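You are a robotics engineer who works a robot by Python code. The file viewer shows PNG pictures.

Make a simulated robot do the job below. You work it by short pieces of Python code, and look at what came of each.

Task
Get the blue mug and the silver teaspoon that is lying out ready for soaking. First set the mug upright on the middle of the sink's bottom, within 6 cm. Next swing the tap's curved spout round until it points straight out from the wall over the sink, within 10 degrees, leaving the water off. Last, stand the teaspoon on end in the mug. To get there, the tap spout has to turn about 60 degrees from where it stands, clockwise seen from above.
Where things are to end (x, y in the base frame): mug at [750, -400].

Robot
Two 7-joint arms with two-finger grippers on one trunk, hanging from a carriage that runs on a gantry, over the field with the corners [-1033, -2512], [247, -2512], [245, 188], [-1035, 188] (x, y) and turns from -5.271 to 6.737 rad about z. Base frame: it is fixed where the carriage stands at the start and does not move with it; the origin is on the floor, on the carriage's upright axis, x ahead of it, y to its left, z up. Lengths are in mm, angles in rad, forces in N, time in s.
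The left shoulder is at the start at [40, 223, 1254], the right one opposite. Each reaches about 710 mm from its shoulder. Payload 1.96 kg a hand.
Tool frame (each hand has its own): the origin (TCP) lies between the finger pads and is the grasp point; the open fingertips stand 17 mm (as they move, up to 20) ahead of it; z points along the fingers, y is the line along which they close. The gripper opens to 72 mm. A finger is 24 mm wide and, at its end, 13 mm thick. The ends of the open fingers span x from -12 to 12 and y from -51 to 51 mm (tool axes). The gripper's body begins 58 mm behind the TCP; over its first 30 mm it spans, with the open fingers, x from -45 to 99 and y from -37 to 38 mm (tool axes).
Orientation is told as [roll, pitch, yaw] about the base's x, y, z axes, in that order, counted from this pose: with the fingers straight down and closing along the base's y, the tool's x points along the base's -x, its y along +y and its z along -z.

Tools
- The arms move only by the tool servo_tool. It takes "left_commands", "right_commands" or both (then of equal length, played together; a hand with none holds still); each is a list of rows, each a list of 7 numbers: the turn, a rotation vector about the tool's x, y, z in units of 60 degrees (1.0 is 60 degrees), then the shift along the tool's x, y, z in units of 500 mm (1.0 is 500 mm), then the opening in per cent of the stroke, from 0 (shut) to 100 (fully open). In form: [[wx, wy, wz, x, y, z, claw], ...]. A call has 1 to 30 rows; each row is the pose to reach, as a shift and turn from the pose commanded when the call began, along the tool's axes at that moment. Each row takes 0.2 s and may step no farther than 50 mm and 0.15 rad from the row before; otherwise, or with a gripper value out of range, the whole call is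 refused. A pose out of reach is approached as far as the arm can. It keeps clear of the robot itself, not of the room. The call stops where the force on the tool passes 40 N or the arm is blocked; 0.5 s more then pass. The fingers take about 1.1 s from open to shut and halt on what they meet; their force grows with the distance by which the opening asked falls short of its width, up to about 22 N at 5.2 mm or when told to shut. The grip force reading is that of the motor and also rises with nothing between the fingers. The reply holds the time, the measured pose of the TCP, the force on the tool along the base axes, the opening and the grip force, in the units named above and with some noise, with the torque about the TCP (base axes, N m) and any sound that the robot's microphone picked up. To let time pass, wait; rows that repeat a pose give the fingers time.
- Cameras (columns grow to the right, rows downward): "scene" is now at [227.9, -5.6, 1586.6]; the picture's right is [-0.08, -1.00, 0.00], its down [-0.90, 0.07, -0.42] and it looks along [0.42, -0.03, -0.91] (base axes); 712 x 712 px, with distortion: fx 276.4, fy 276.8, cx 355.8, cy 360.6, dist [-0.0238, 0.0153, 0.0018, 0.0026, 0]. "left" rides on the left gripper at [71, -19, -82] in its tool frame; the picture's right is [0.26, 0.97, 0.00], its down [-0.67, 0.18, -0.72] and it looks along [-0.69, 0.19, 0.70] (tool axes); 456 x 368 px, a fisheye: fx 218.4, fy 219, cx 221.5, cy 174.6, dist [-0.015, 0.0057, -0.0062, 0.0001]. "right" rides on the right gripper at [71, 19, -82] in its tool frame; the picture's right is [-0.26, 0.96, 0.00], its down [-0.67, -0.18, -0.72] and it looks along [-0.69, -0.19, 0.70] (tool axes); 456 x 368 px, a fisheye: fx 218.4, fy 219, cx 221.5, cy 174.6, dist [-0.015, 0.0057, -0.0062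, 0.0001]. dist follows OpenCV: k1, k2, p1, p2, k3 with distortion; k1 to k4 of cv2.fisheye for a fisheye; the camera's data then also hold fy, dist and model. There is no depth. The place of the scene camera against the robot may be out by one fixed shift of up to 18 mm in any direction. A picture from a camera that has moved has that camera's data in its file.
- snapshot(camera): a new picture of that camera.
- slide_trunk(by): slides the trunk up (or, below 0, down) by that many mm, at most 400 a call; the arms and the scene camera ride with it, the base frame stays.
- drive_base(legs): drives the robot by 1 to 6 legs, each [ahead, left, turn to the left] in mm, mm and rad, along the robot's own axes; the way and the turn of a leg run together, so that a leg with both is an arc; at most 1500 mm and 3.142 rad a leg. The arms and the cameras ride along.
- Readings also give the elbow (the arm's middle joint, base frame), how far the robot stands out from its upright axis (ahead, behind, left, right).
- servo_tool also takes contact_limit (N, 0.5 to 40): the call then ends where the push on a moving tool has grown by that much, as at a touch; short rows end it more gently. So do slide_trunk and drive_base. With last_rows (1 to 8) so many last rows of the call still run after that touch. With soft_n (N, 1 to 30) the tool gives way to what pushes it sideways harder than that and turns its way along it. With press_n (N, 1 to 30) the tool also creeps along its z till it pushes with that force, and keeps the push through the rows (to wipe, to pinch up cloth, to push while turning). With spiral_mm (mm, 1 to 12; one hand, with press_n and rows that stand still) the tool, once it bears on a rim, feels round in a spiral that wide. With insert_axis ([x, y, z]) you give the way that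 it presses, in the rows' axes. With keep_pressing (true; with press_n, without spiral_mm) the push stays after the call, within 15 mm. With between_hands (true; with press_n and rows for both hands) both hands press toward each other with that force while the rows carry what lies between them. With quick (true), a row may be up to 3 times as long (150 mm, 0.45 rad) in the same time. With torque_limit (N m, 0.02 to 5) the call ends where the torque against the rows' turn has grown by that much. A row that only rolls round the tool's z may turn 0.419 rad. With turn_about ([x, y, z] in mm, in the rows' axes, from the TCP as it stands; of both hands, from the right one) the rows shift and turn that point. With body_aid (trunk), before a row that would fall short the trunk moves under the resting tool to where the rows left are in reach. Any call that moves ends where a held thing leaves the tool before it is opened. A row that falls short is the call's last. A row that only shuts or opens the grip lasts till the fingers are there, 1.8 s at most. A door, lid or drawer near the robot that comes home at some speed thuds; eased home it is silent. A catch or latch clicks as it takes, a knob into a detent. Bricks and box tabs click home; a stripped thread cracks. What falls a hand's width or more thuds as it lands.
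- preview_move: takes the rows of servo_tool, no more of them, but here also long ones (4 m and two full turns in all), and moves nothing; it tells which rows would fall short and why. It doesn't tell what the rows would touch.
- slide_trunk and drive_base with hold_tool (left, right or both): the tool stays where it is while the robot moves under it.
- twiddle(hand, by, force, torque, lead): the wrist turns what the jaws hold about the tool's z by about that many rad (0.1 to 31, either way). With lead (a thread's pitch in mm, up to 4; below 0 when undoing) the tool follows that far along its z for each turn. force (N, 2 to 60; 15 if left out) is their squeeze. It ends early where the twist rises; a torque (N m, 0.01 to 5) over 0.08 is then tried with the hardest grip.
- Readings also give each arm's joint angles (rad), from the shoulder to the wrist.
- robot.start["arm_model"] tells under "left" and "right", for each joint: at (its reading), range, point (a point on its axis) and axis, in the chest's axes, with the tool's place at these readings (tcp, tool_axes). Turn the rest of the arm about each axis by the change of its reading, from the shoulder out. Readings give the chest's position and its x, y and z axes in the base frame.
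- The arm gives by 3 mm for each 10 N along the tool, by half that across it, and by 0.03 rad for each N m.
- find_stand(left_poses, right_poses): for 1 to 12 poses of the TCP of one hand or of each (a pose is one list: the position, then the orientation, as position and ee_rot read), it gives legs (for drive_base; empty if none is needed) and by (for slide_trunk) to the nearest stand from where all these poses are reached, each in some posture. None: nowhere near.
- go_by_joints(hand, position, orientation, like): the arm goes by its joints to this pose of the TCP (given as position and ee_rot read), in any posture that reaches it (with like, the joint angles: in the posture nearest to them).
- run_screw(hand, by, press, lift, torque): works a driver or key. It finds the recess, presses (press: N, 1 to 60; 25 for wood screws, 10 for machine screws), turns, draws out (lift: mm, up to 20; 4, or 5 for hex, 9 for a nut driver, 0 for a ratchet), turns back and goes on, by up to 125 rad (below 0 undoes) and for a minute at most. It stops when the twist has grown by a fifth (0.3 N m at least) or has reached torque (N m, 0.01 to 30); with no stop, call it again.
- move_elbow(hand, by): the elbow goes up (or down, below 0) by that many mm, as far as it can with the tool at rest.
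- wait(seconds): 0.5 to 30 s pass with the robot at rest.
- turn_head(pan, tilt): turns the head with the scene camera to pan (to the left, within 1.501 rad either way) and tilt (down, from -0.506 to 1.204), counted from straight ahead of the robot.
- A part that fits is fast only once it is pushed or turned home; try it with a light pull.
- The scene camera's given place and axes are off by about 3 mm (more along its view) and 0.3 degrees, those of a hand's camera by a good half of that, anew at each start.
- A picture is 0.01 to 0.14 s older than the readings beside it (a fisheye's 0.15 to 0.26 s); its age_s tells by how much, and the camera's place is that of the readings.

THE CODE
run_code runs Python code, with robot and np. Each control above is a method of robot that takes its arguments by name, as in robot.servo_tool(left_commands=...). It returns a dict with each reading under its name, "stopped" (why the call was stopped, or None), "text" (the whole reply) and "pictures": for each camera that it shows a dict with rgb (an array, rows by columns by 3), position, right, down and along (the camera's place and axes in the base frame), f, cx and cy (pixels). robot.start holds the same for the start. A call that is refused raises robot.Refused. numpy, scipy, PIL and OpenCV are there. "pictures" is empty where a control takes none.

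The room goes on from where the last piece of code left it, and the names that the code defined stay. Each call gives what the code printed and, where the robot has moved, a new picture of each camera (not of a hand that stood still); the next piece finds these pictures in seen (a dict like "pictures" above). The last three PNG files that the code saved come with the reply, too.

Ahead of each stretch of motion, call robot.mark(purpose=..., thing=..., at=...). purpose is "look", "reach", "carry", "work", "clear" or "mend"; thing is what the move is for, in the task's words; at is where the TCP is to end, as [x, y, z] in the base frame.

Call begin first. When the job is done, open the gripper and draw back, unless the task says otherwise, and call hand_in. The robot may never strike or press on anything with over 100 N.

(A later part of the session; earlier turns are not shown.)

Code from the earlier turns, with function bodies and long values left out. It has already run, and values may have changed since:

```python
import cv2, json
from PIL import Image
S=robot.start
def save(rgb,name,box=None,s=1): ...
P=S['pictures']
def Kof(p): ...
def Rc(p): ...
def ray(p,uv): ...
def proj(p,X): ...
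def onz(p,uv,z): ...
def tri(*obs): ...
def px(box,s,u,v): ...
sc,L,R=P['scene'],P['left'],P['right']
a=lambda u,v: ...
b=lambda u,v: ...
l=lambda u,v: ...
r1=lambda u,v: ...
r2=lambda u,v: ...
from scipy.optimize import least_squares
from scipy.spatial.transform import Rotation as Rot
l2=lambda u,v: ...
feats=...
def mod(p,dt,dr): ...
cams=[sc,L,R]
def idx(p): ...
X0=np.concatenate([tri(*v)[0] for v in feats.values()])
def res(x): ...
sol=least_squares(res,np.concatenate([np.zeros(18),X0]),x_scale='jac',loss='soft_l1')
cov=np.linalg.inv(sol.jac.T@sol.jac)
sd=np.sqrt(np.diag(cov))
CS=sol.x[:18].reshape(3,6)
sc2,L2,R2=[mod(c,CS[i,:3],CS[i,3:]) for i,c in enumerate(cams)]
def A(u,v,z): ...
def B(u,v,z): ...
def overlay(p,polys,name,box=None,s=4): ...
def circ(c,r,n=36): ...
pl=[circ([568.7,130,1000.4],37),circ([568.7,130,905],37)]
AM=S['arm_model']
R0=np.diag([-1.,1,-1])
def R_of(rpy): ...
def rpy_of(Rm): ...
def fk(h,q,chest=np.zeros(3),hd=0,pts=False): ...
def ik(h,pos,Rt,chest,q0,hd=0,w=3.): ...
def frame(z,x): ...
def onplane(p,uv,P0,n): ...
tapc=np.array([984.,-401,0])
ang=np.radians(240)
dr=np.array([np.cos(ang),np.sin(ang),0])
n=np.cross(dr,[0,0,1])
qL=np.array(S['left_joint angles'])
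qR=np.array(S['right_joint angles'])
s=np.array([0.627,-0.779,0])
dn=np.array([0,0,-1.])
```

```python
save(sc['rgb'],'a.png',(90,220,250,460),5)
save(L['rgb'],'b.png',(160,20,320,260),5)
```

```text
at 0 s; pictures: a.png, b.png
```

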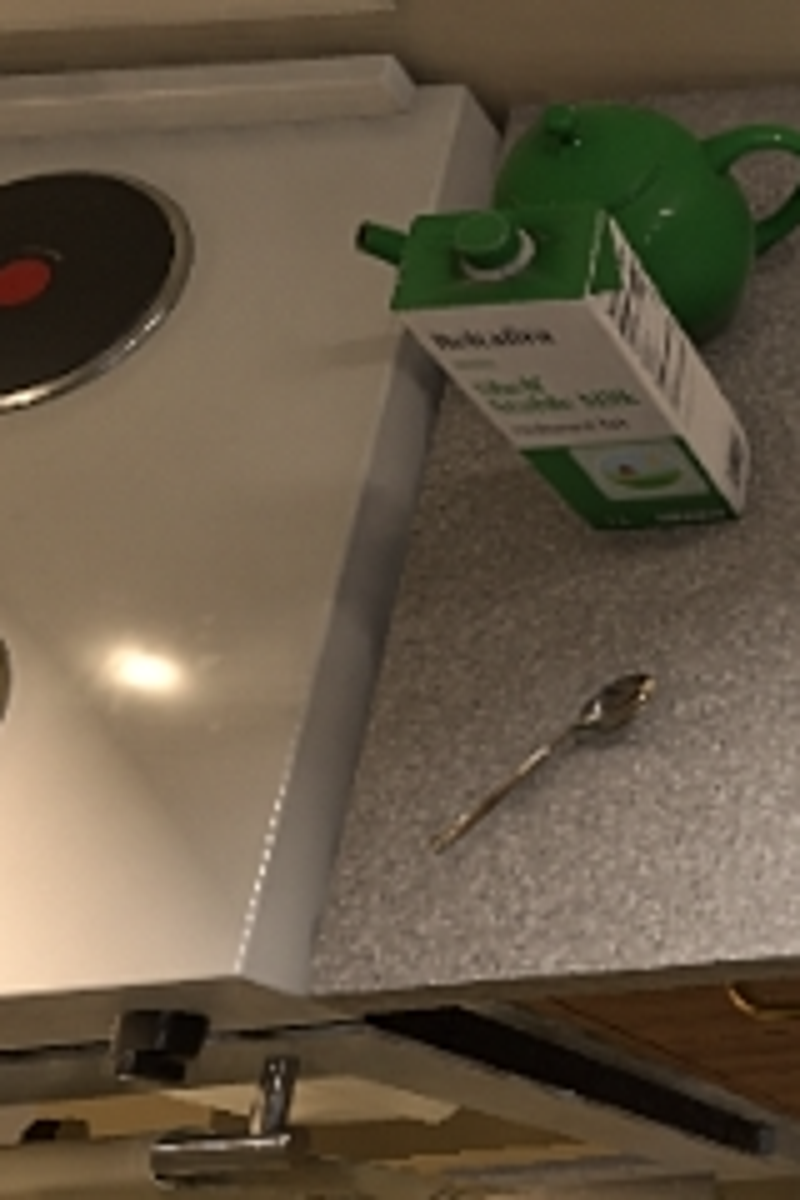

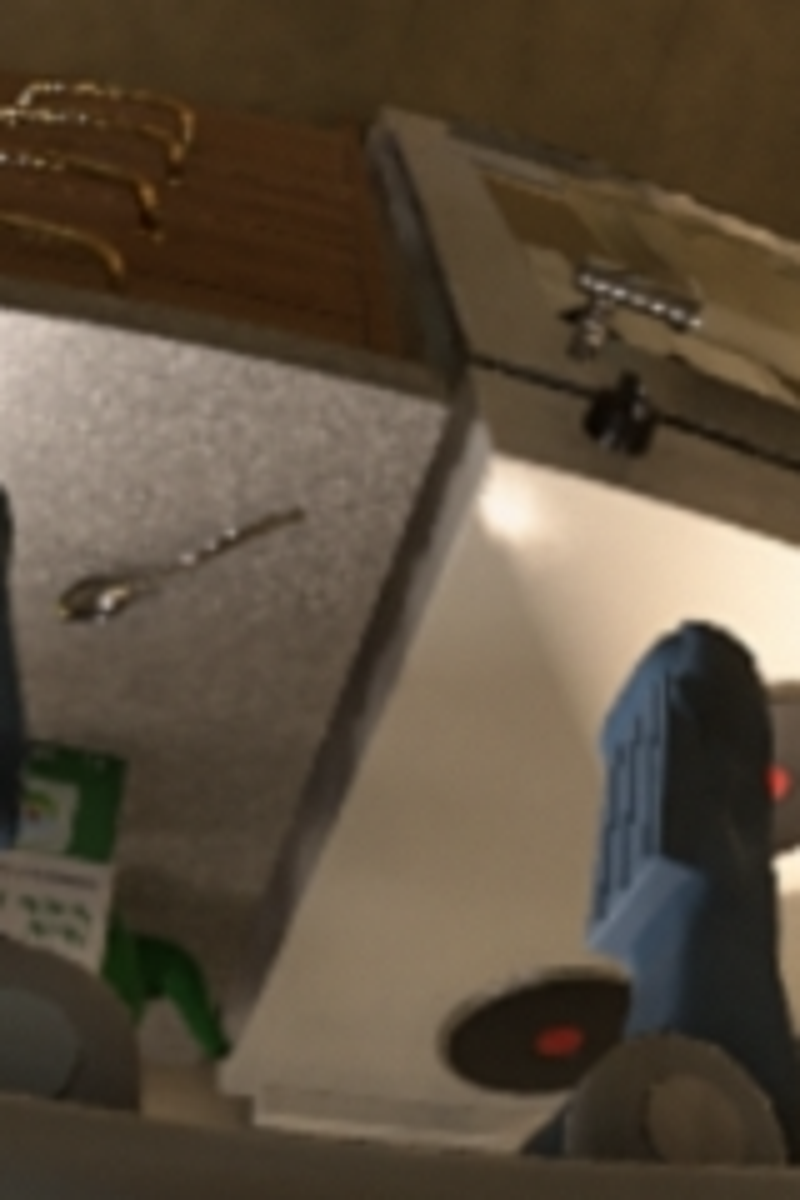

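```python
a3=lambda u,v:(sc2,px((90,220),5,u,v)); l3=lambda u,v:(L2,px((160,20),5,u,v))
print('stove corner',tri(a3(237,976),l3(492,455)))
print('counter corner',tri(a3(305,996),l3(446,406)))
print('stove back',tri(a3(462,86),l3(218,1090)))
print('milk top',[onplane(sc2,a3(*uv)[1],[697,0,0],np.array([1.,0,0])).round() for uv in[(390,310),(585,295)]])
for chest in ([245,-300,1100],[245,-400,1100],[245,-350,1154],[200,-350,1100]):
    chest=np.array(chest,float);print(chest)
    q,e,er=ik('right',np.array([735,-438,805.]),R0,chest,qR);print('  R',q,round(e,1),round(er,3),fk('right',q,chest,pts=True)[2][3].round())
    q,e,er=ik('right',np.array([735,-438,1030.]),R0,chest,qR);print('  Rup',q,round(e,1),round(er,3),fk('right',q,chest,pts=True)[2][3].round())
    for hd in (-20,-45,-70):
        h=np.array([np.cos(np.radians(hd)),np.sin(np.radians(hd)),0]);le=np.radians(42)
        Rs=frame(h*np.sin(le)+dn*np.cos(le),-h)
        q,e,er=ik('left',np.array([735,-400,865.]),Rs,chest,qL);print('    L',hd,q,round(e,1),round(er,3),fk('left',q,chest,pts=True)[2][3].round())
```

```text
stove corner (array([437.9, 519.2, 934.6]), [0.2, 0.2])
counter corner (array([429.6, 496.5, 916.3]), [0.6, 0.6])
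stove back (array([1047.9,  522.3,  929.3]), [1.6, 1.6])
milk top [array([ 697.,  396., 1099.]), array([ 697.,  307., 1099.])]
[ 245. -300. 1100.]
  R [ 1.887 -0.06   0.337  1.155  0.401 -0.706 -0.103] 0.0 0.0 [ 540. -498. 1156.]
  Rup [ 2.379 -0.068  0.367  1.163  0.56  -1.18  -0.21 ] 0.0 0.0 [ 483. -495. 1270.]
    L -20 [ 1.898 -0.351  0.827  1.25   0.66   0.178 -0.193] 0.3 0.001 [ 516. -186. 1159.]
    L -45 [ 2.027 -0.351  0.469  1.344  0.029  0.03  -0.38 ] 0.1 0.0 [ 512. -179. 1184.]
    L -70 [ 1.935 -0.351  0.199  1.135 -0.471 -0.221 -0.604] 0.1 0.0 [ 522. -172. 1161.]
[ 245. -400. 1100.]
  R [ 1.775 -0.31   0.376  0.874  0.471 -0.843  0.014] 0.1 0.0 [ 530. -534. 1124.]
  Rup [ 2.265 -0.305  0.431  0.882  0.602 -1.31  -0.084] 0.0 0.0 [ 489. -533. 1237.]
    L -20 [ 2.193 -0.351  0.371  1.656  0.182  0.236  0.079] 0.1 0.0 [ 496. -277. 1220.]
    L -45 [ 2.162 -0.351  0.067  1.603 -0.409  0.172 -0.329] 0.1 0.0 [ 503. -269. 1213.]
    L -70 [ 1.993 -0.351 -0.233  1.316 -0.903 -0.031 -0.564] 0.0 0.0 [ 521. -261. 1177.]
[ 245. -350. 1154.]
  R [ 1.66  -0.207  0.325  0.888  0.415 -0.73  -0.05 ] 0.1 0.0 [ 540. -510. 1150.]
  Rup [ 2.254 -0.147  0.445  1.141  0.545 -1.067 -0.091] 0.0 0.0 [ 499. -523. 1296.]
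    L -20 [ 1.886 -0.351  0.546  1.382  0.419  0.265 -0.065] 0.2 0.001 [ 520. -231. 1206.]
    L -45 [ 1.931 -0.351  0.237  1.394 -0.172  0.164 -0.38 ] 0.1 0.0 [ 521. -223. 1214.]
    L -70 [ 1.807 -0.351 -0.054  1.131 -0.664 -0.08  -0.599] 0.1 0.0 [ 530. -216. 1184.]
[ 200. -350. 1100.]
  R [ 1.606 -0.267  0.175  0.518  0.344 -1.061 -0.031] 0.2 0.0 [ 491. -499. 1081.]
  Rup [ 2.082 -0.271  0.19   0.575  0.414 -1.48  -0.085] 0.2 0.0 [ 471. -498. 1198.]
    L -20 [ 1.98  -0.351  0.504  1.245  0.354  0.045 -0.088] 0.2 0.001 [ 470. -230. 1173.]
    L -45 [ 1.994 -0.351  0.175  1.226 -0.246 -0.049 -0.301] 0.1 0.0 [ 473. -222. 1175.]
    L -70 [ 1.767 -0.351 -0.235  0.791 -0.844 -0.232 -0.315] 0.1 0.0 [ 487. -211. 1122.]
at 0 s; pictures: none, as the robot has not moved
```

```python
line=lambda p0,p1,n=20: np.linspace(p0,p1,n)
pl=[line([1055,520,1320],[555,520,1320],11),line([1055,1200,1320],[555,1200,1320],11)]
overlay(L2,pl,'a.png',(256,120,456,368),4.5)
overlay(sc2,pl,'b.png',(0,30,200,280),4)
```

```text
at 0 s; pictures: a.png, b.png
```

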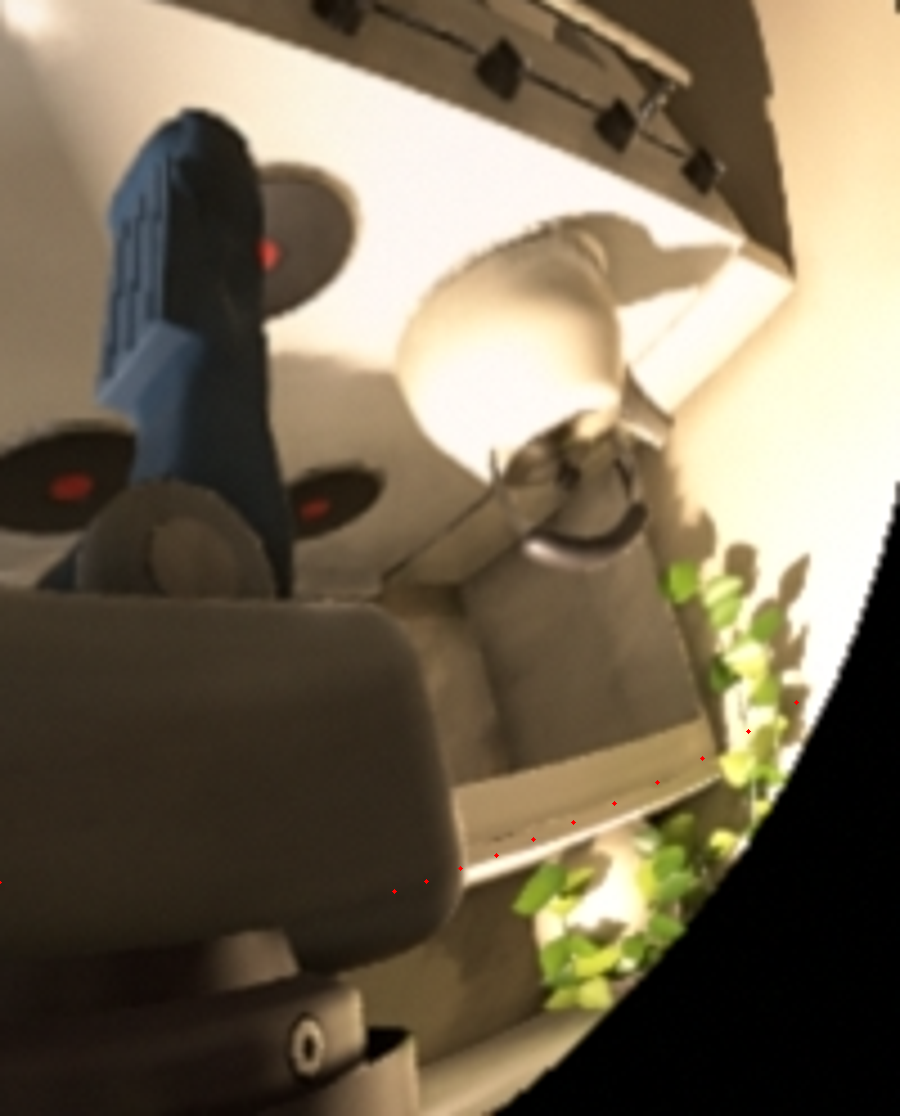

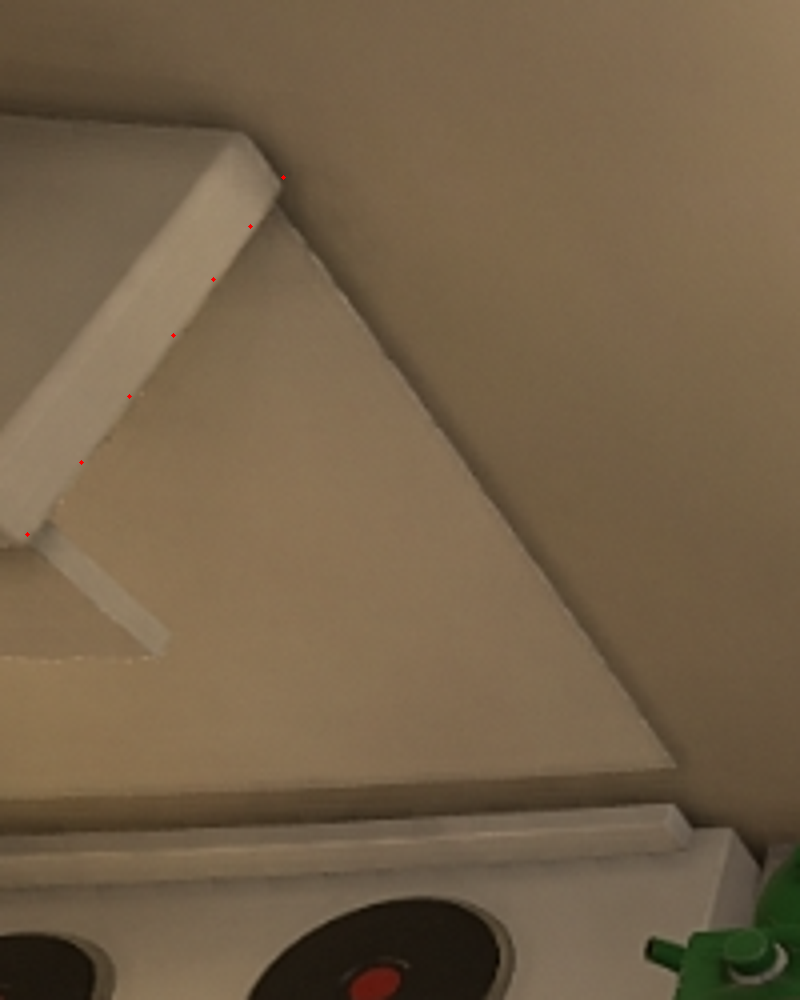

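```python
def brief(r,keys=('position','ee_rot','contact_force','wrist_torque','width','gripper_force','joint angles','elbow'),hands=('left','right')):
    print('t',r.get('time'),'stopped',r.get('stopped'),'base',r.get('robot x, y, heading'),'chest',r.get('chest position'))
    for h in hands: print(' ',h,{k:r.get(h+'_'+k) for k in keys})
robot.mark(purpose='reach',thing='blue mug',at=[569,92,978])
r=robot.drive_base(legs=[[150,140,0]]);brief(r)
pic1=r['pictures']
if not r['stopped']:
    r=robot.slide_trunk(by=-130);brief(r)
cur=r
```

```text
t 1.8 stopped None base [147.5, 142.4, 0.0] chest [148.0, 140.3, 1253.6]
  left {'position': [454.6, 539.4, 1280.7], 'ee_rot': [0.0, -0.001, 0.001], 'contact_force': [0.2, 0.4, -1.6], 'wrist_torque': [0.04, -0.01, 0.01], 'width': 71.9, 'gripper_force': 0.0, 'joint angles': [2.786, -0.11, -1.084, 1.695, -1.086, -1.155, -0.002], 'elbow': [293.0, 359.9, 1493.2]}
  right {'position': [584.1, -124.2, 1317.0], 'ee_rot': [0.002, 0.0, 0.001], 'contact_force': [-0.2, -0.1, -0.6], 'wrist_torque': [0.0, -0.04, 0.01], 'width': 71.9, 'gripper_force': 0.2, 'joint angles': [2.73, 0.035, 0.024, 1.229, 0.541, -1.491, -0.531], 'elbow': [318.0, -90.6, 1480.3]}
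t 4.1 stopped None base [147.9, 142.9, 0.0] chest [149.8, 141.0, 1123.9]
  left {'position': [453.2, 540.8, 1151.7], 'ee_rot': [0.0, -0.001, 0.001], 'contact_force': [-1.2, 0.4, -0.7], 'wrist_torque': [0.02, -0.01, 0.0], 'width': 71.9, 'gripper_force': 0.0, 'joint angles': [2.786, -0.11, -1.082, 1.696, -1.082, -1.155, -0.003], 'elbow': [293.5, 359.9, 1362.3]}
  right {'position': [585.9, -124.0, 1186.9], 'ee_rot': [0.002, 0.0, 0.001], 'contact_force': [0.4, 0.1, 0.6], 'wrist_torque': [0.0, -0.01, 0.01], 'width': 71.9, 'gripper_force': 0.1, 'joint angles': [2.728, 0.035, 0.024, 1.227, 0.546, -1.491, -0.536], 'elbow': [321.5, -90.1, 1351.5]}
at 4 s; pictures: scene, right, left
```

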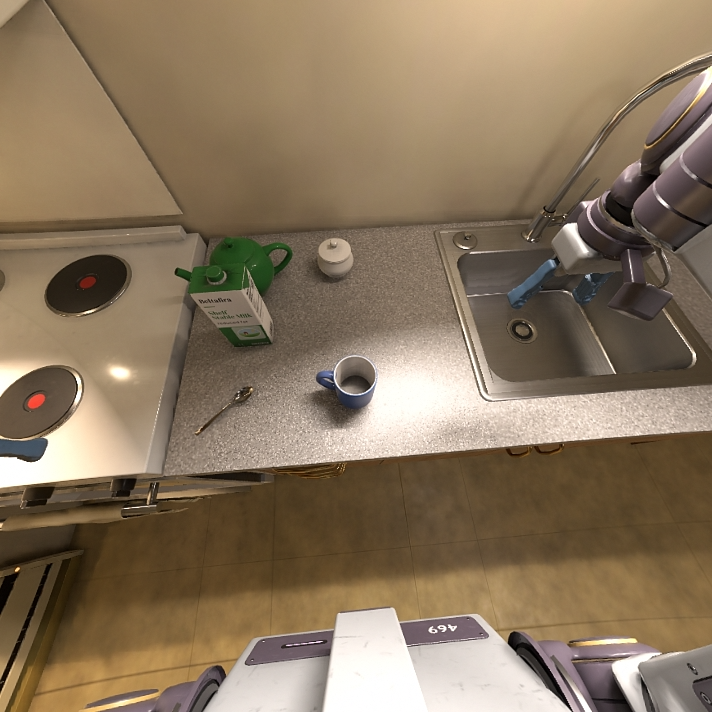

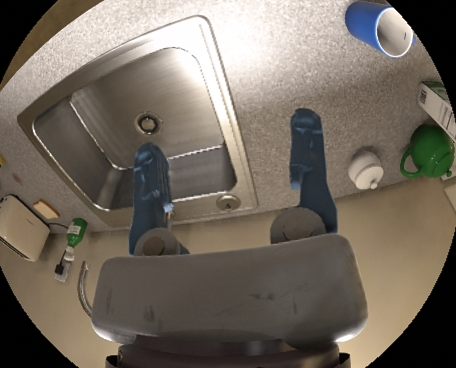

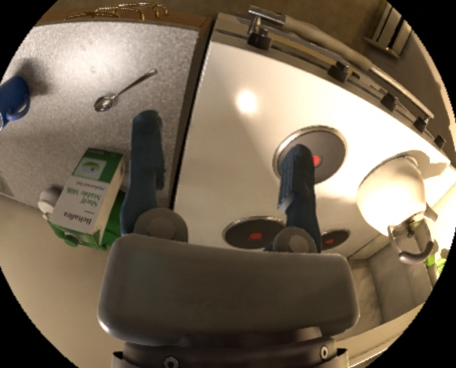

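```python
P1=dict(seen)
for k,p in P1.items(): print(k,p['position'],p['along'],p['age_s'])
save(P1['scene']['rgb'],'a.png',(180,330,390,450),6)
save(P1['left']['rgb'],'b.png',(80,50,180,130),10)
save(P1['right']['rgb'],'c.png',(0,0,456,330),3)
```

```text
scene [ 377.4  135.6 1457. ] [ 0.419 -0.034 -0.907] 0.093
right [ 514.1 -104.8 1268.5] [ 0.691 -0.185 -0.699] 0.21
left [ 382.9  519.5 1232.9] [ 0.689  0.19  -0.699] 0.19
at 4 s; pictures: a.png, b.png, c.png
```

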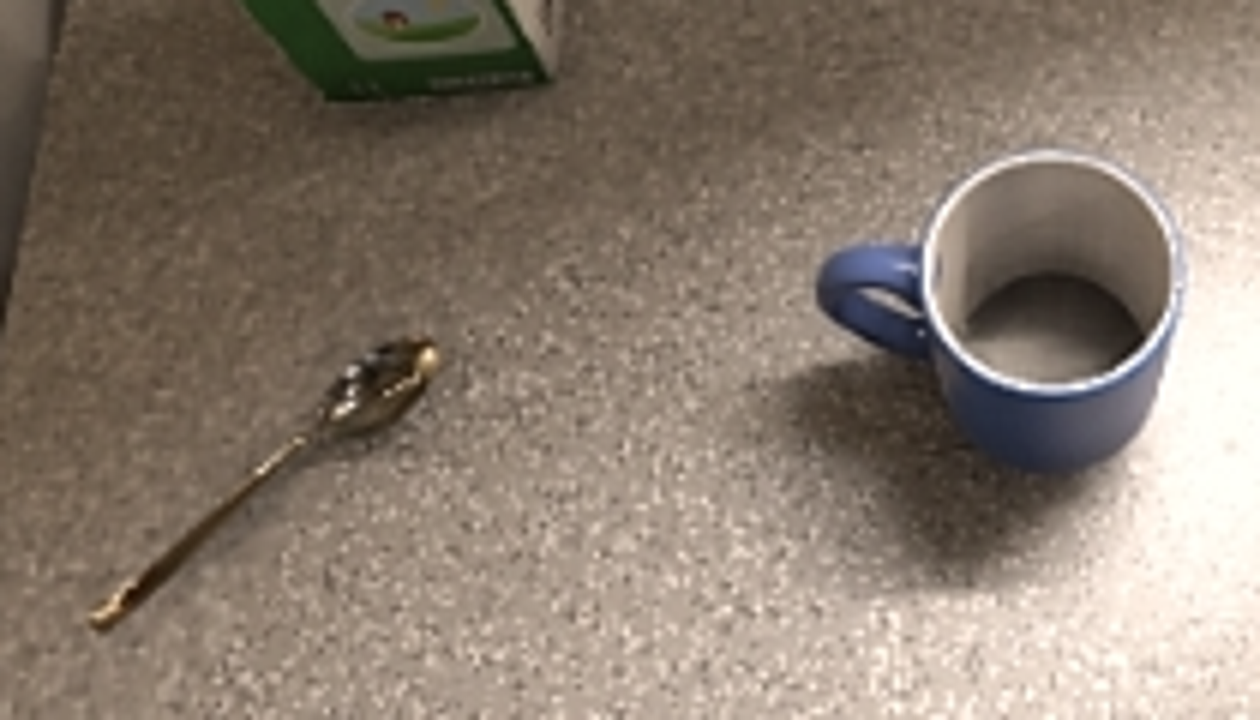

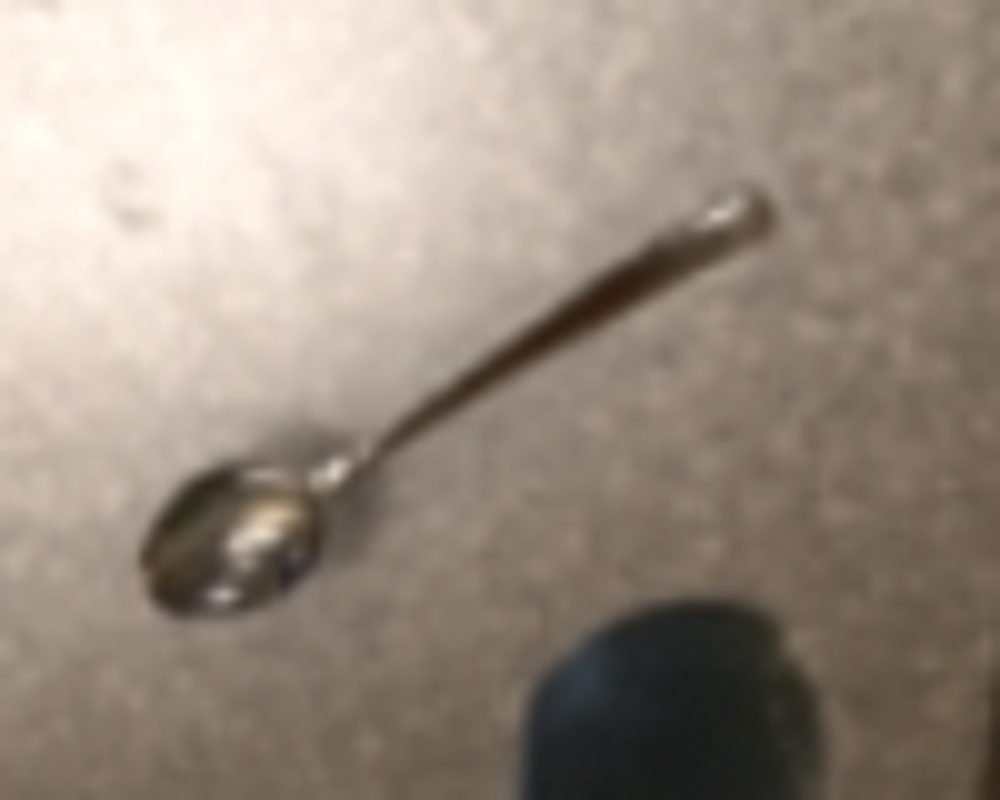

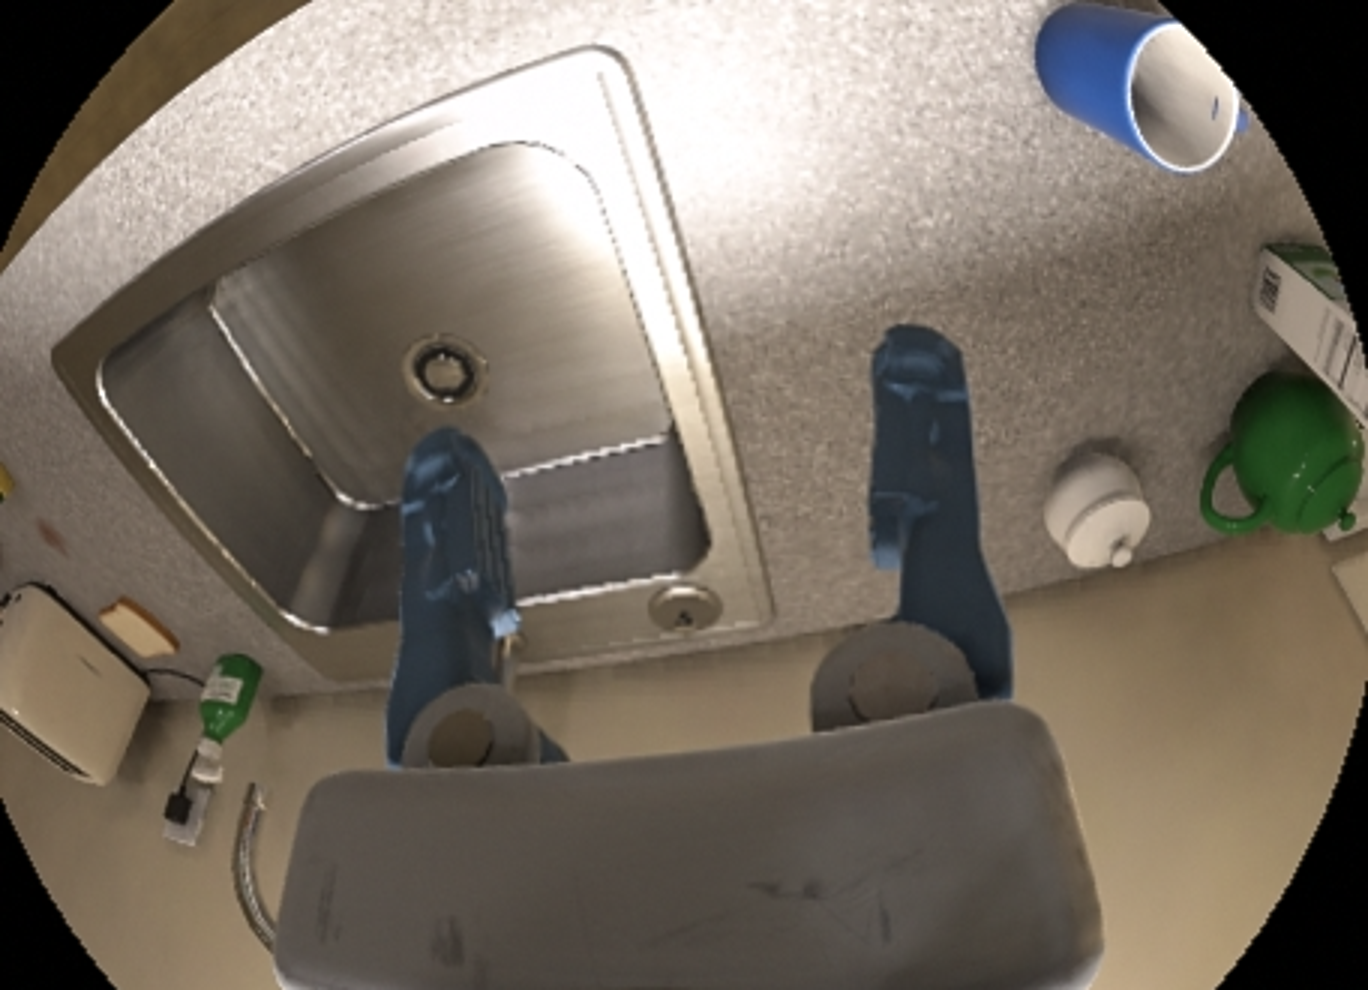

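```python
for PP in (P,P1):
    for k,p in PP.items(): p['name']=k
def ob(p,box,s): return lambda u,v:(p,px(box,s,u,v))
a1=ob(P1['scene'],(180,330),6);l1=ob(P1['left'],(80,50),10);r3=ob(P1['right'],(0,0),3)
feats['rim']+=[a1(1051,272)]
feats['spoontip']+=[a1(435,347),l1(147,588)]
feats['spoonend']+=[a1(93,626),l1(773,199)]
feats['milk2']+=[a1(325,101)]
feats['milk1']+=[a1(552,82),r3(1263,245)]
feats['drain']+=[r3(445,372),(P1['scene'],(521,329.5))]
feats['sugar']+=[r3(1121,556)]
feats['teapotknob']+=[r3(1347,520)]
feats['spouttip']=[b(750,397),r3(255,787)]
feats['counterc']=[(sc,a3(305,996)[1]),(L,l3(446,406)[1])]
NAMES=['scene','left','right']
def corr(p,C=None):
    C=CAL if C is None else C
    c=C[NAMES.index(p['name'])];Rm=Rc(p)
    return mod(p,Rm@c[:3],Rm@c[3:])
def bundle(feats,show=True):
    X0=np.concatenate([tri(*v)[0] for v in feats.values()])
    def res(x):
        C=x[:18].reshape(3,6);cache={}
        out=[x[0:3]/10,x[3:6]/0.004,x[6:9]/1.5,x[9:12]/0.003,x[12:15]/1.5,x[15:18]/0.003]
        for j,v in enumerate(feats.values()):
            for p,uv in v:
                if id(p) not in cache: cache[id(p)]=corr(p,C)
                out.append((proj(cache[id(p)],x[18+3*j:21+3*j])[0]-uv)/0.6)
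        return np.concatenate(out)
    sol=least_squares(res,np.concatenate([np.zeros(18),X0]),x_scale='jac',loss='soft_l1',max_nfev=30)
    sd=np.sqrt(np.diag(np.linalg.inv(sol.jac.T@sol.jac)))
    if show:
        print(sol.x[:18].reshape(3,6), sol.cost)
        for j,k in enumerate(feats): print(k,sol.x[18+3*j:21+3*j].round(1),sd[18+3*j:21+3*j].round(1))
    return sol.x[:18].reshape(3,6),{k:sol.x[18+3*j:21+3*j] for j,k in enumerate(feats)}
CAL,PT=bundle(feats)
pl=[circ(PT['rim'],40),circ(PT['rim']*[1,1,0]+[0,0,912],37)]
overlay(corr(P1['scene']),pl,'a.png',(305,335,395,425),10)
```

```text
[[-6.562 -7.56  -2.232 -0.004  0.002  0.003]
 [-0.321  0.107 -0.062  0.     0.001 -0.001]
 [ 0.114 -0.349 -0.033 -0.001  0.    -0.001]] 11.750185442785535
rim [ 567.5  128.8 1001.4] [2.  2.1 2.6]
spoontip [590.  341.9 919.4] [1.9 1.9 2.4]
spoonend [505.2 450.3 910.2] [1.8 1.8 3. ]
milk2 [697.  394.2 907.5] [3.4 2.7 4.6]
milk1 [695.3 306.7 911.3] [2.8 3.  4. ]
sugar [903.6 149.8 997.8] [3.7 2.3 3. ]
drain [ 777.8 -399.8  734.9] [3.6 3.7 5.3]
plugknob [ 971.1 -207.7  928.4] [5.7 2.8 4.8]
tapbase [ 979.4 -398.9  908.3] [6.8 4.  5.8]
collar [ 986.7 -402.9  984.1] [7.  3.9 5.2]
lever [ 985.6 -467.5 1058.8] [12.1  6.4  7.7]
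sinkc [ 528.7 -137.2  907.8] [2.3 2.2 3.7]
sinkc2 [ 534.6 -674.7  893. ] [10.5 24.5 27.2]
teapotknob [ 863.8  366.4 1051.5] [4.5 4.1 3.6]
spouttip [ 869.4 -550.8 1120.5] [5.5 5.7 3.9]
counterc [429.8 496.  915.6] [2.9 3.1 6. ]
at 4 s; pictures: a.png
```

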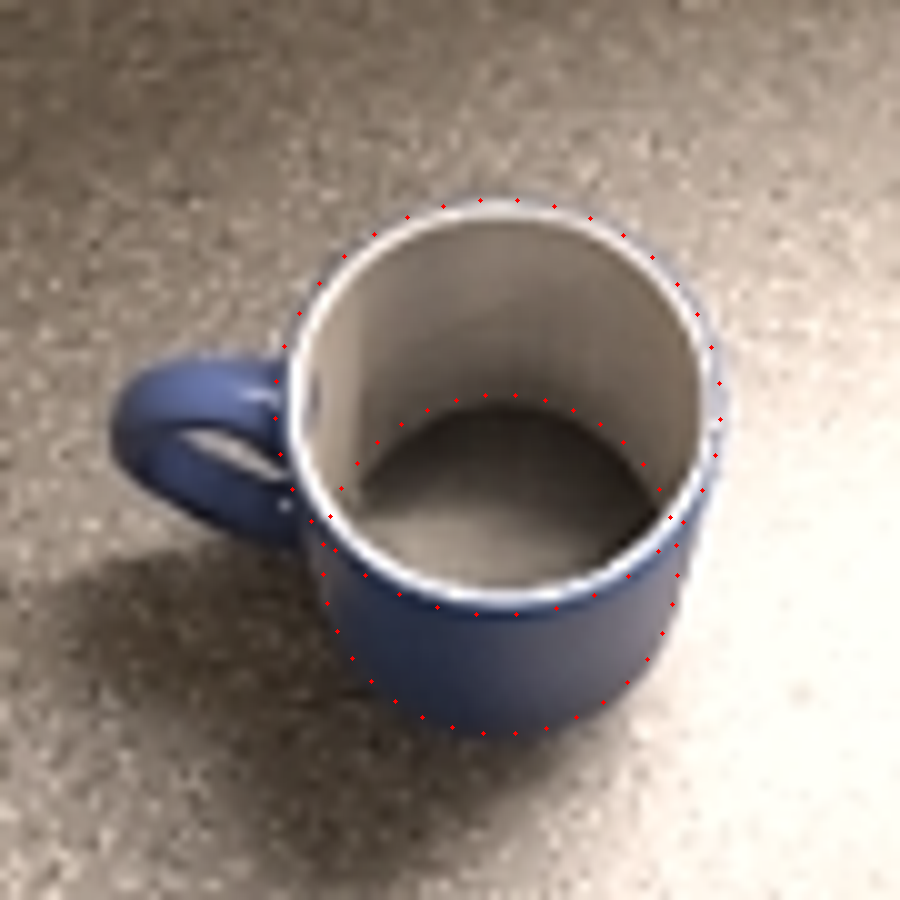

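```python
from scipy.spatial.transform import Slerp
from scipy.interpolate import CubicSpline, PchipInterpolator
def pose(h,r=None):
    r=cur if r is None else r
    return np.array(r[h+'_position'],float),R_of(r[h+'_ee_rot'])
def to_rows(start,poses):
    p0,Ra=start
    return [[*map(float,Rot.from_matrix(Ra.T@Rm).as_rotvec()/(np.pi/3)),*map(float,Ra.T@(p-p0)/500),float(c)] for p,Rm,c in poses]
def ease(n,a=0.25):
    t=np.arange(1,n+1)/n;v=1/(1-a)
    return np.where(t<a,v*t*t/(2*a),np.where(t>1-a,1-v*(1-t)**2/(2*a),v*(t-a/2)))
def path(start,wps,n,claw,c0=None,knots=None,a=0.25):
    ps=np.array([start[0]]+[w[0] for w in wps],float);Rs=Rot.from_matrix([start[1]]+[w[1] for w in wps])
    if knots is None:
        d=np.maximum(np.linalg.norm(np.diff(ps,axis=0),axis=1)/50,(Rs[1:]*Rs[:-1].inv()).magnitude()/0.15)+1e-6
        knots=np.concatenate([[0],np.cumsum(d)/d.sum()])
    knots=np.array(knots,float);knots[-1]=1
    u=np.clip(ease(n,a),0,1);pp=PchipInterpolator(knots,ps)(u);RR=Slerp(knots,Rs)(u).as_matrix()
    return [(pp[i],RR[i],claw) for i in range(n)]
def steps(start,poses):
    ps=np.array([start[0]]+[p[0] for p in poses]);Rs=Rot.from_matrix([start[1]]+[p[1] for p in poses])
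    return np.linalg.norm(np.diff(ps,axis=0),axis=1).max().round(1),(Rs[1:]*Rs[:-1].inv()).magnitude().max().round(3)
s=(PT['spoontip']-PT['spoonend'])*[1,1,0];print(np.linalg.norm(s));s/=np.linalg.norm(s)
le=np.radians(35);Rsp=frame(s*np.sin(le)+dn*np.cos(le),s)
Gs=PT['spoonend']+28*s;Gs[2]=928
preL=Gs-25*s+[0,0,55]
Rmug=frame([0,0.03,-1],[-1,0,0]);preR=np.array([567.5,88,1045])
sl,sr=pose('left'),pose('right')
pl_=path(sl,[(preL,Rsp)],21,42,a=0.2);pr_=path(sr,[(preR,Rmug)],21,48)
print(steps(sl,pl_),steps(sr,pr_),preL,rpy_of(Rsp))
print(robot.preview_move(left_commands=to_rows(sl,pl_),right_commands=to_rows(sr,pr_))['text'])
```

```text
137.65694707339335
(np.float64(11.9), np.float64(0.136)) (np.float64(16.2), np.float64(0.002)) [507.073 447.964 983.   ] [-0.     0.611  2.234]
every row is in reach
at 4 s; pictures: scene
```

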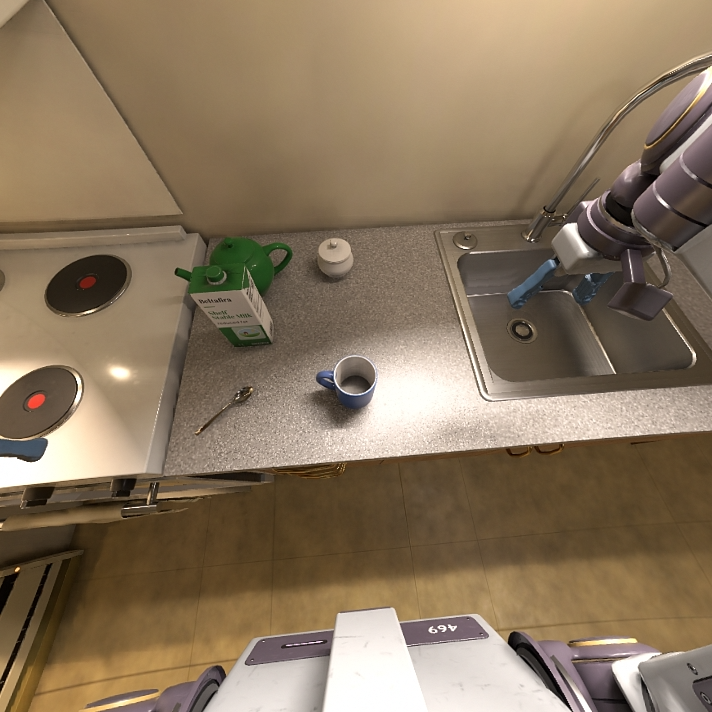

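```python
robot.mark(purpose='reach',thing='blue mug and silver teaspoon',at=preR.tolist())
cur=robot.servo_tool(left_commands=to_rows(sl,pl_),right_commands=to_rows(sr,pr_));brief(cur)
```

```text
t 8.7 stopped None base [147.9, 142.9, 0.0] chest [149.7, 141.0, 1123.6]
  left {'position': [508.5, 447.4, 981.3], 'ee_rot': [-0.001, 0.61, 2.232], 'contact_force': [-0.2, 0.0, 0.4], 'wrist_torque': [0.04, -0.01, -0.01], 'width': 30.7, 'gripper_force': 0.1, 'joint angles': [2.791, 0.398, -0.581, 2.133, -0.553, -0.443, 1.805], 'elbow': [290.5, 481.2, 1334.2]}
  right {'position': [565.4, 88.5, 1044.6], 'ee_rot': [0.025, -0.004, -0.003], 'contact_force': [-0.1, -0.4, 0.9], 'wrist_torque': [0.02, 0.04, -0.02], 'width': 34.9, 'gripper_force': 0.1, 'joint angles': [2.503, -0.058, 0.684, 1.494, 0.628, -0.988, 0.056], 'elbow': [361.3, -48.6, 1321.0]}
at 9 s; pictures: scene, right, left
```

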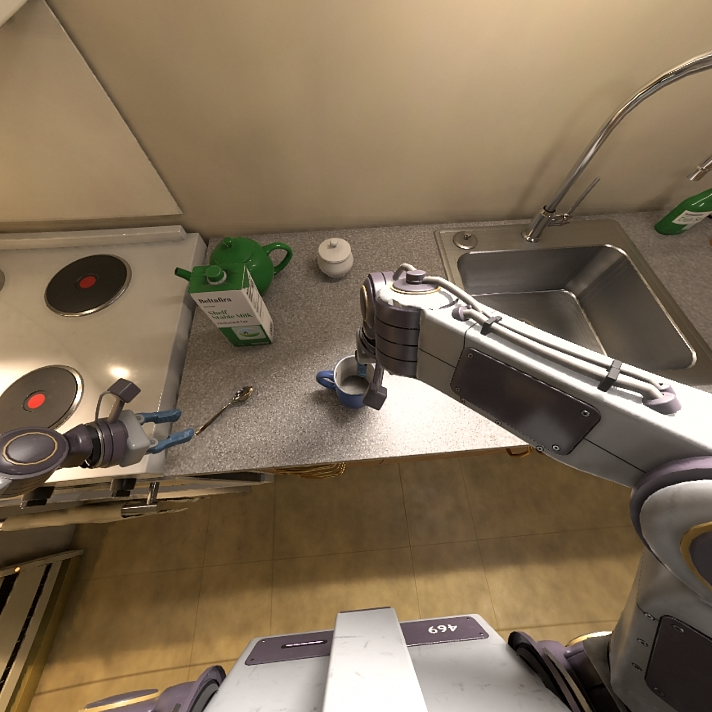

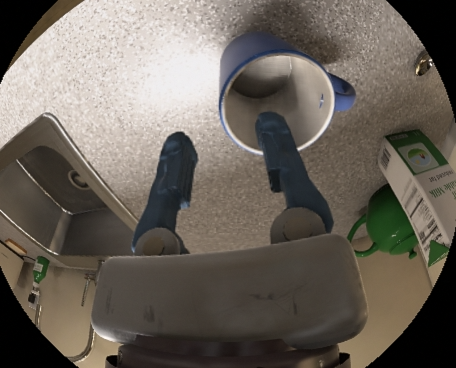

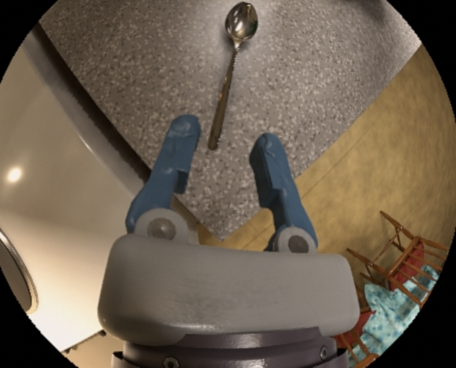

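```python
def snap(*names):
    out={}
    for k in names or NAMES:
        r=robot.snapshot(camera=k);p=r['pictures'][k];p['name']=k;out[k]=p
    return out
P2=snap()
pl=[circ(PT['rim'],41),circ(PT['rim']*[1,1,0]+[0,0,912],37)]
overlay(corr(P2['right']),pl,'a.png',(200,15,370,165),6)
overlay(corr(P2['left']),[np.array([PT['spoonend'],PT['spoontip'],PT['counterc']])],'b.png',(140,0,320,250),5)
save(P2['scene']['rgb'],'c.png',(500,40,712,260),5)
print(P2['left']['position'],seen['left']['position'],P2['right']['position'],seen['right']['position'])
```

```text
[ 529.5  449.3 1089. ] [ 529.5  449.3 1089. ] [ 495.4  106.  1126. ] [ 495.4  106.  1126. ]
at 9 s; pictures: a.png, b.png, c.png
```

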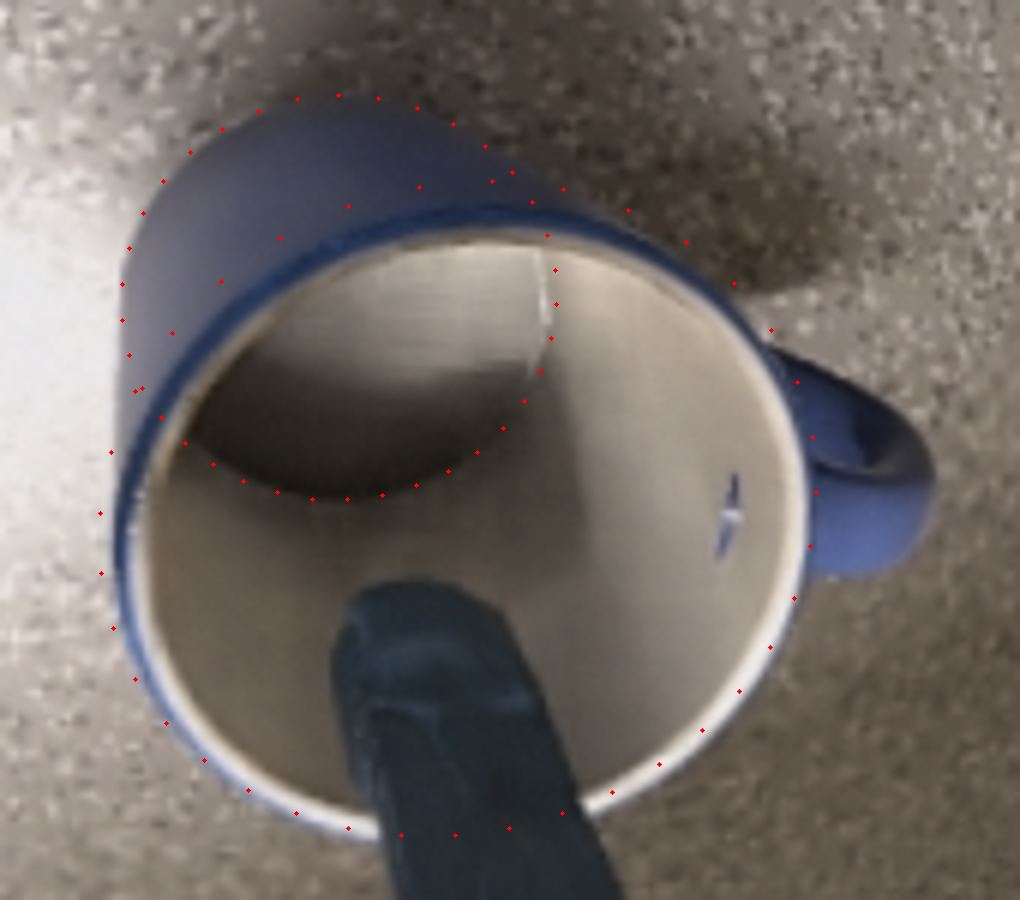

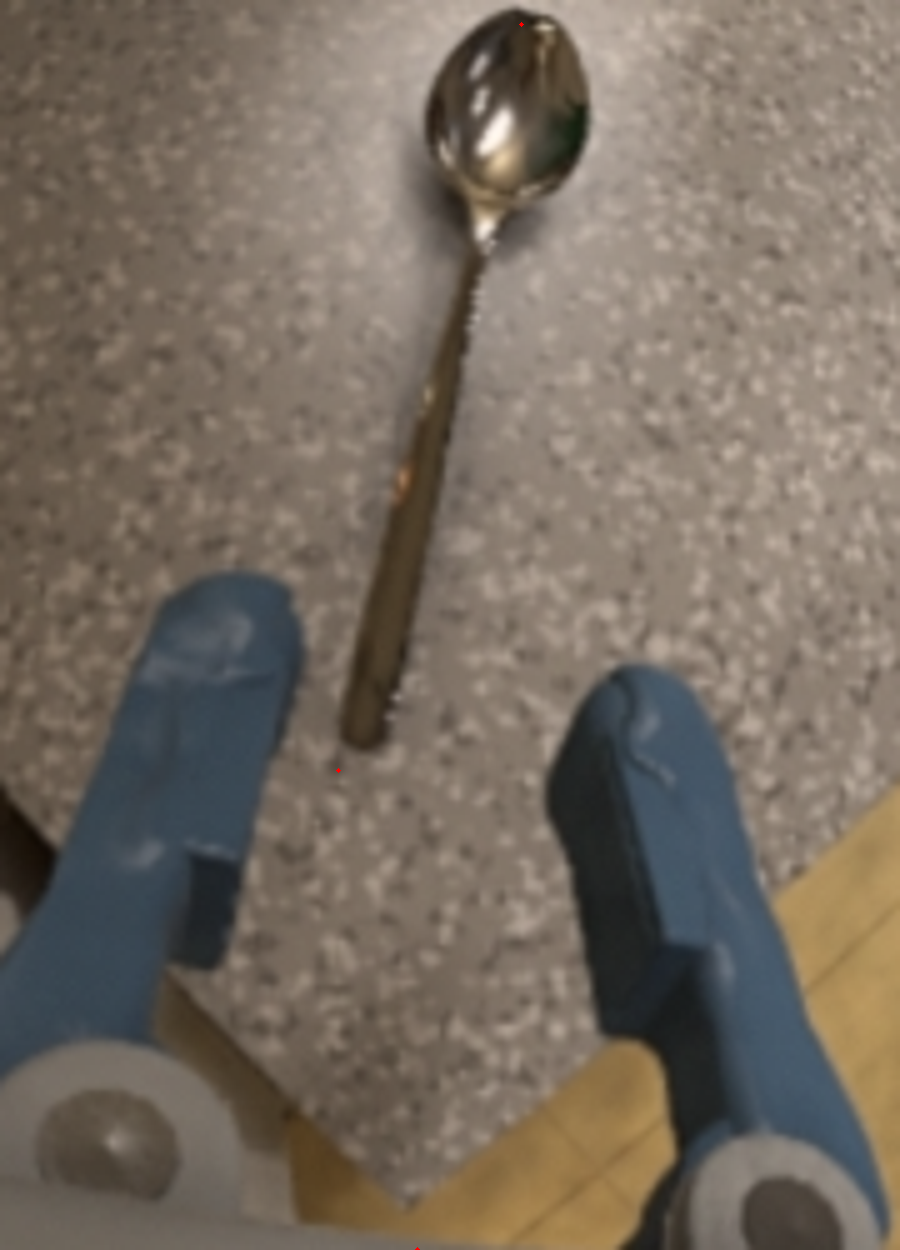

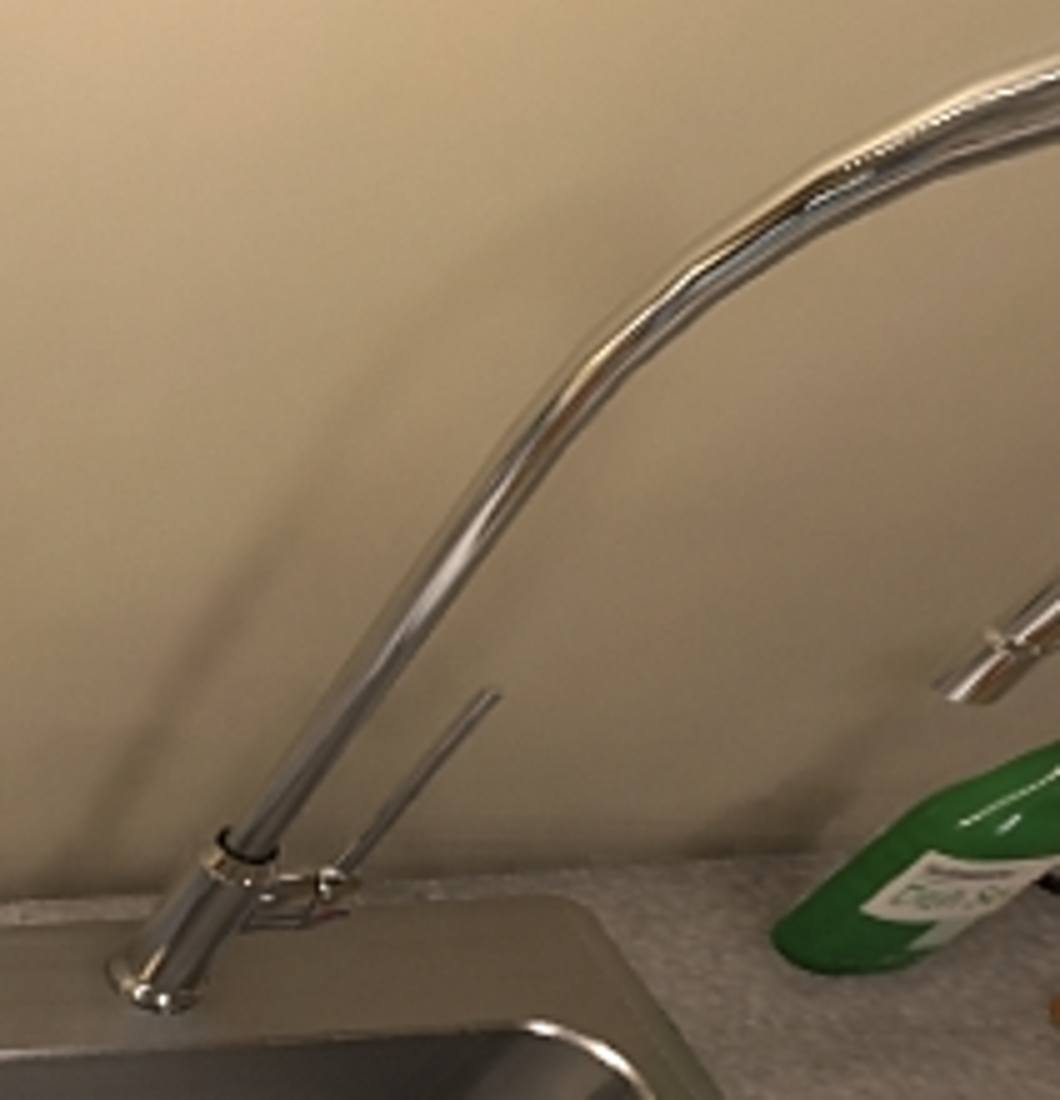

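```python
l4=ob(P2['left'],(140,0),5);r4=ob(P2['right'],(200,15),6);b2=ob(P2['scene'],(500,40),5)
feats['spoonend']+=[l4(362,750)];feats['spoontip']+=[l4(524,9)];feats['counterc']+=[l4(409,1211)]
feats['lever']+=[b2(491,692)];feats['spouttip']+=[b2(960,692)];feats['collar']+=[b2(247,848)];feats['tapbase']+=[b2(156,982)]
CAL,PT=bundle(feats)
def fitcirc(pts):
    pts=np.array(pts);A_=np.c_[2*pts[:,:2],np.ones(len(pts))];x=np.linalg.lstsq(A_,(pts[:,:2]**2).sum(1),rcond=None)[0]
    return x[:2].round(1),np.sqrt(x[2]+x[0]**2+x[1]**2).round(1)
rimuv=[(138,540),(165,435),(260,315),(400,242),(520,232),(660,275),(765,375),(803,500),(775,640),(690,742),(600,798),(350,828),(240,778),(165,680)]
for z in (996,998,1000,1002): print(z,fitcirc([onz(corr(P2['right']),r4(*uv)[1],z) for uv in rimuv]))
for z in (908,911,914): print(z,onz(corr(P2['left']),l4(362,750)[1],z),onz(corr(P2['left']),l4(480,255)[1],z+6))
```

```text
[[-5.576 -7.679 -1.258 -0.002  0.003  0.004]
 [-1.968  1.295 -0.292 -0.    -0.001 -0.   ]
 [-0.104  0.281  0.827 -0.002 -0.    -0.001]] 19.901610274104602
rim [ 568.3  126.9 1002.6] [1.7 1.6 2.4]
spoontip [592.9 340.2 918.4] [1.2 1.2 2.1]
spoonend [506.  447.6 911.9] [0.8 0.7 2.5]
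milk2 [698.1 391.8 908.6] [2.9 2.  4.1]
milk1 [696.1 304.2 912.7] [2.6 2.6 3.9]
sugar [903.1 147.5 999.6] [3.2 1.8 2.7]
drain [ 777.7 -400.2  737.5] [3.5 3.5 5.1]
plugknob [ 969.9 -209.   931.2] [5.3 2.6 4.5]
tapbase [ 977.4 -399.4  911.7] [4.6 3.5 4.1]
collar [ 983.3 -403.   988.6] [4.5 3.3 3.6]
lever [ 980.9 -466.5 1063.3] [4.5 3.5 3.3]
sinkc [ 529.3 -138.5  909.9] [2.1 2.  3.5]
sinkc2 [ 534.4 -673.5  896.1] [10.3 24.5 26.8]
teapotknob [ 863.8  363.4 1052.7] [4.3 3.7 3.5]
spouttip [ 883.  -563.1 1112.7] [4.9 5.5 3.9]
counterc [434.1 495.9 909.6] [1.  0.9 2.3]
996 (array([574.6, 129.8]), np.float64(40.3))
998 (array([573.4, 129.5]), np.float64(39.6))
1000 (array([572.2, 129.1]), np.float64(39.0))
1002 (array([571. , 128.7]), np.float64(38.4))
908 [505.261 447.376 908.   ] [558.79  378.804 914.   ]
911 [505.668 447.446 911.   ] [558.294 380.051 917.   ]
914 [506.075 447.517 914.   ] [557.799 381.298 920.   ]
at 9 s; pictures: none, as the robot has not moved
```

```python
def campose(h,p,r=None):
    _,Rm=pose(h,r)
    return p['position']-Rm@np.array([71,-19 if h=='left' else 19,-82.]),Rm
print(campose('right',P2['right'])[0],campose('left',P2['left'])[0])
sr=(campose('right',P2['right'])[0],Rmug)
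Gm=np.array([570.5,91,978.])
robot.mark(purpose='reach',thing='blue mug',at=Gm.tolist())
pp=path(sr,[(Gm,Rmug)],6,48)+[(Gm,Rmug,0)]
cur=robot.servo_tool(right_commands=to_rows(sr,pp));brief(cur,hands=('right',))
```

```text
[ 566.678   88.842 1043.835] [507.686 446.53  981.1  ]
t 11.4 stopped None base [147.9, 142.9, 0.0] chest [149.6, 141.0, 1123.6]
  right {'position': [568.4, 89.2, 977.6], 'ee_rot': [0.025, -0.004, -0.002], 'contact_force': [-0.4, -0.1, 0.3], 'wrist_torque': [-0.01, 0.01, 0.05], 'width': 3.8, 'gripper_force': 19.9, 'joint angles': [2.36, -0.065, 0.667, 1.536, 0.586, -0.812, 0.091], 'elbow': [389.0, -47.5, 1293.2]}
at 11 s; pictures: scene, right
```

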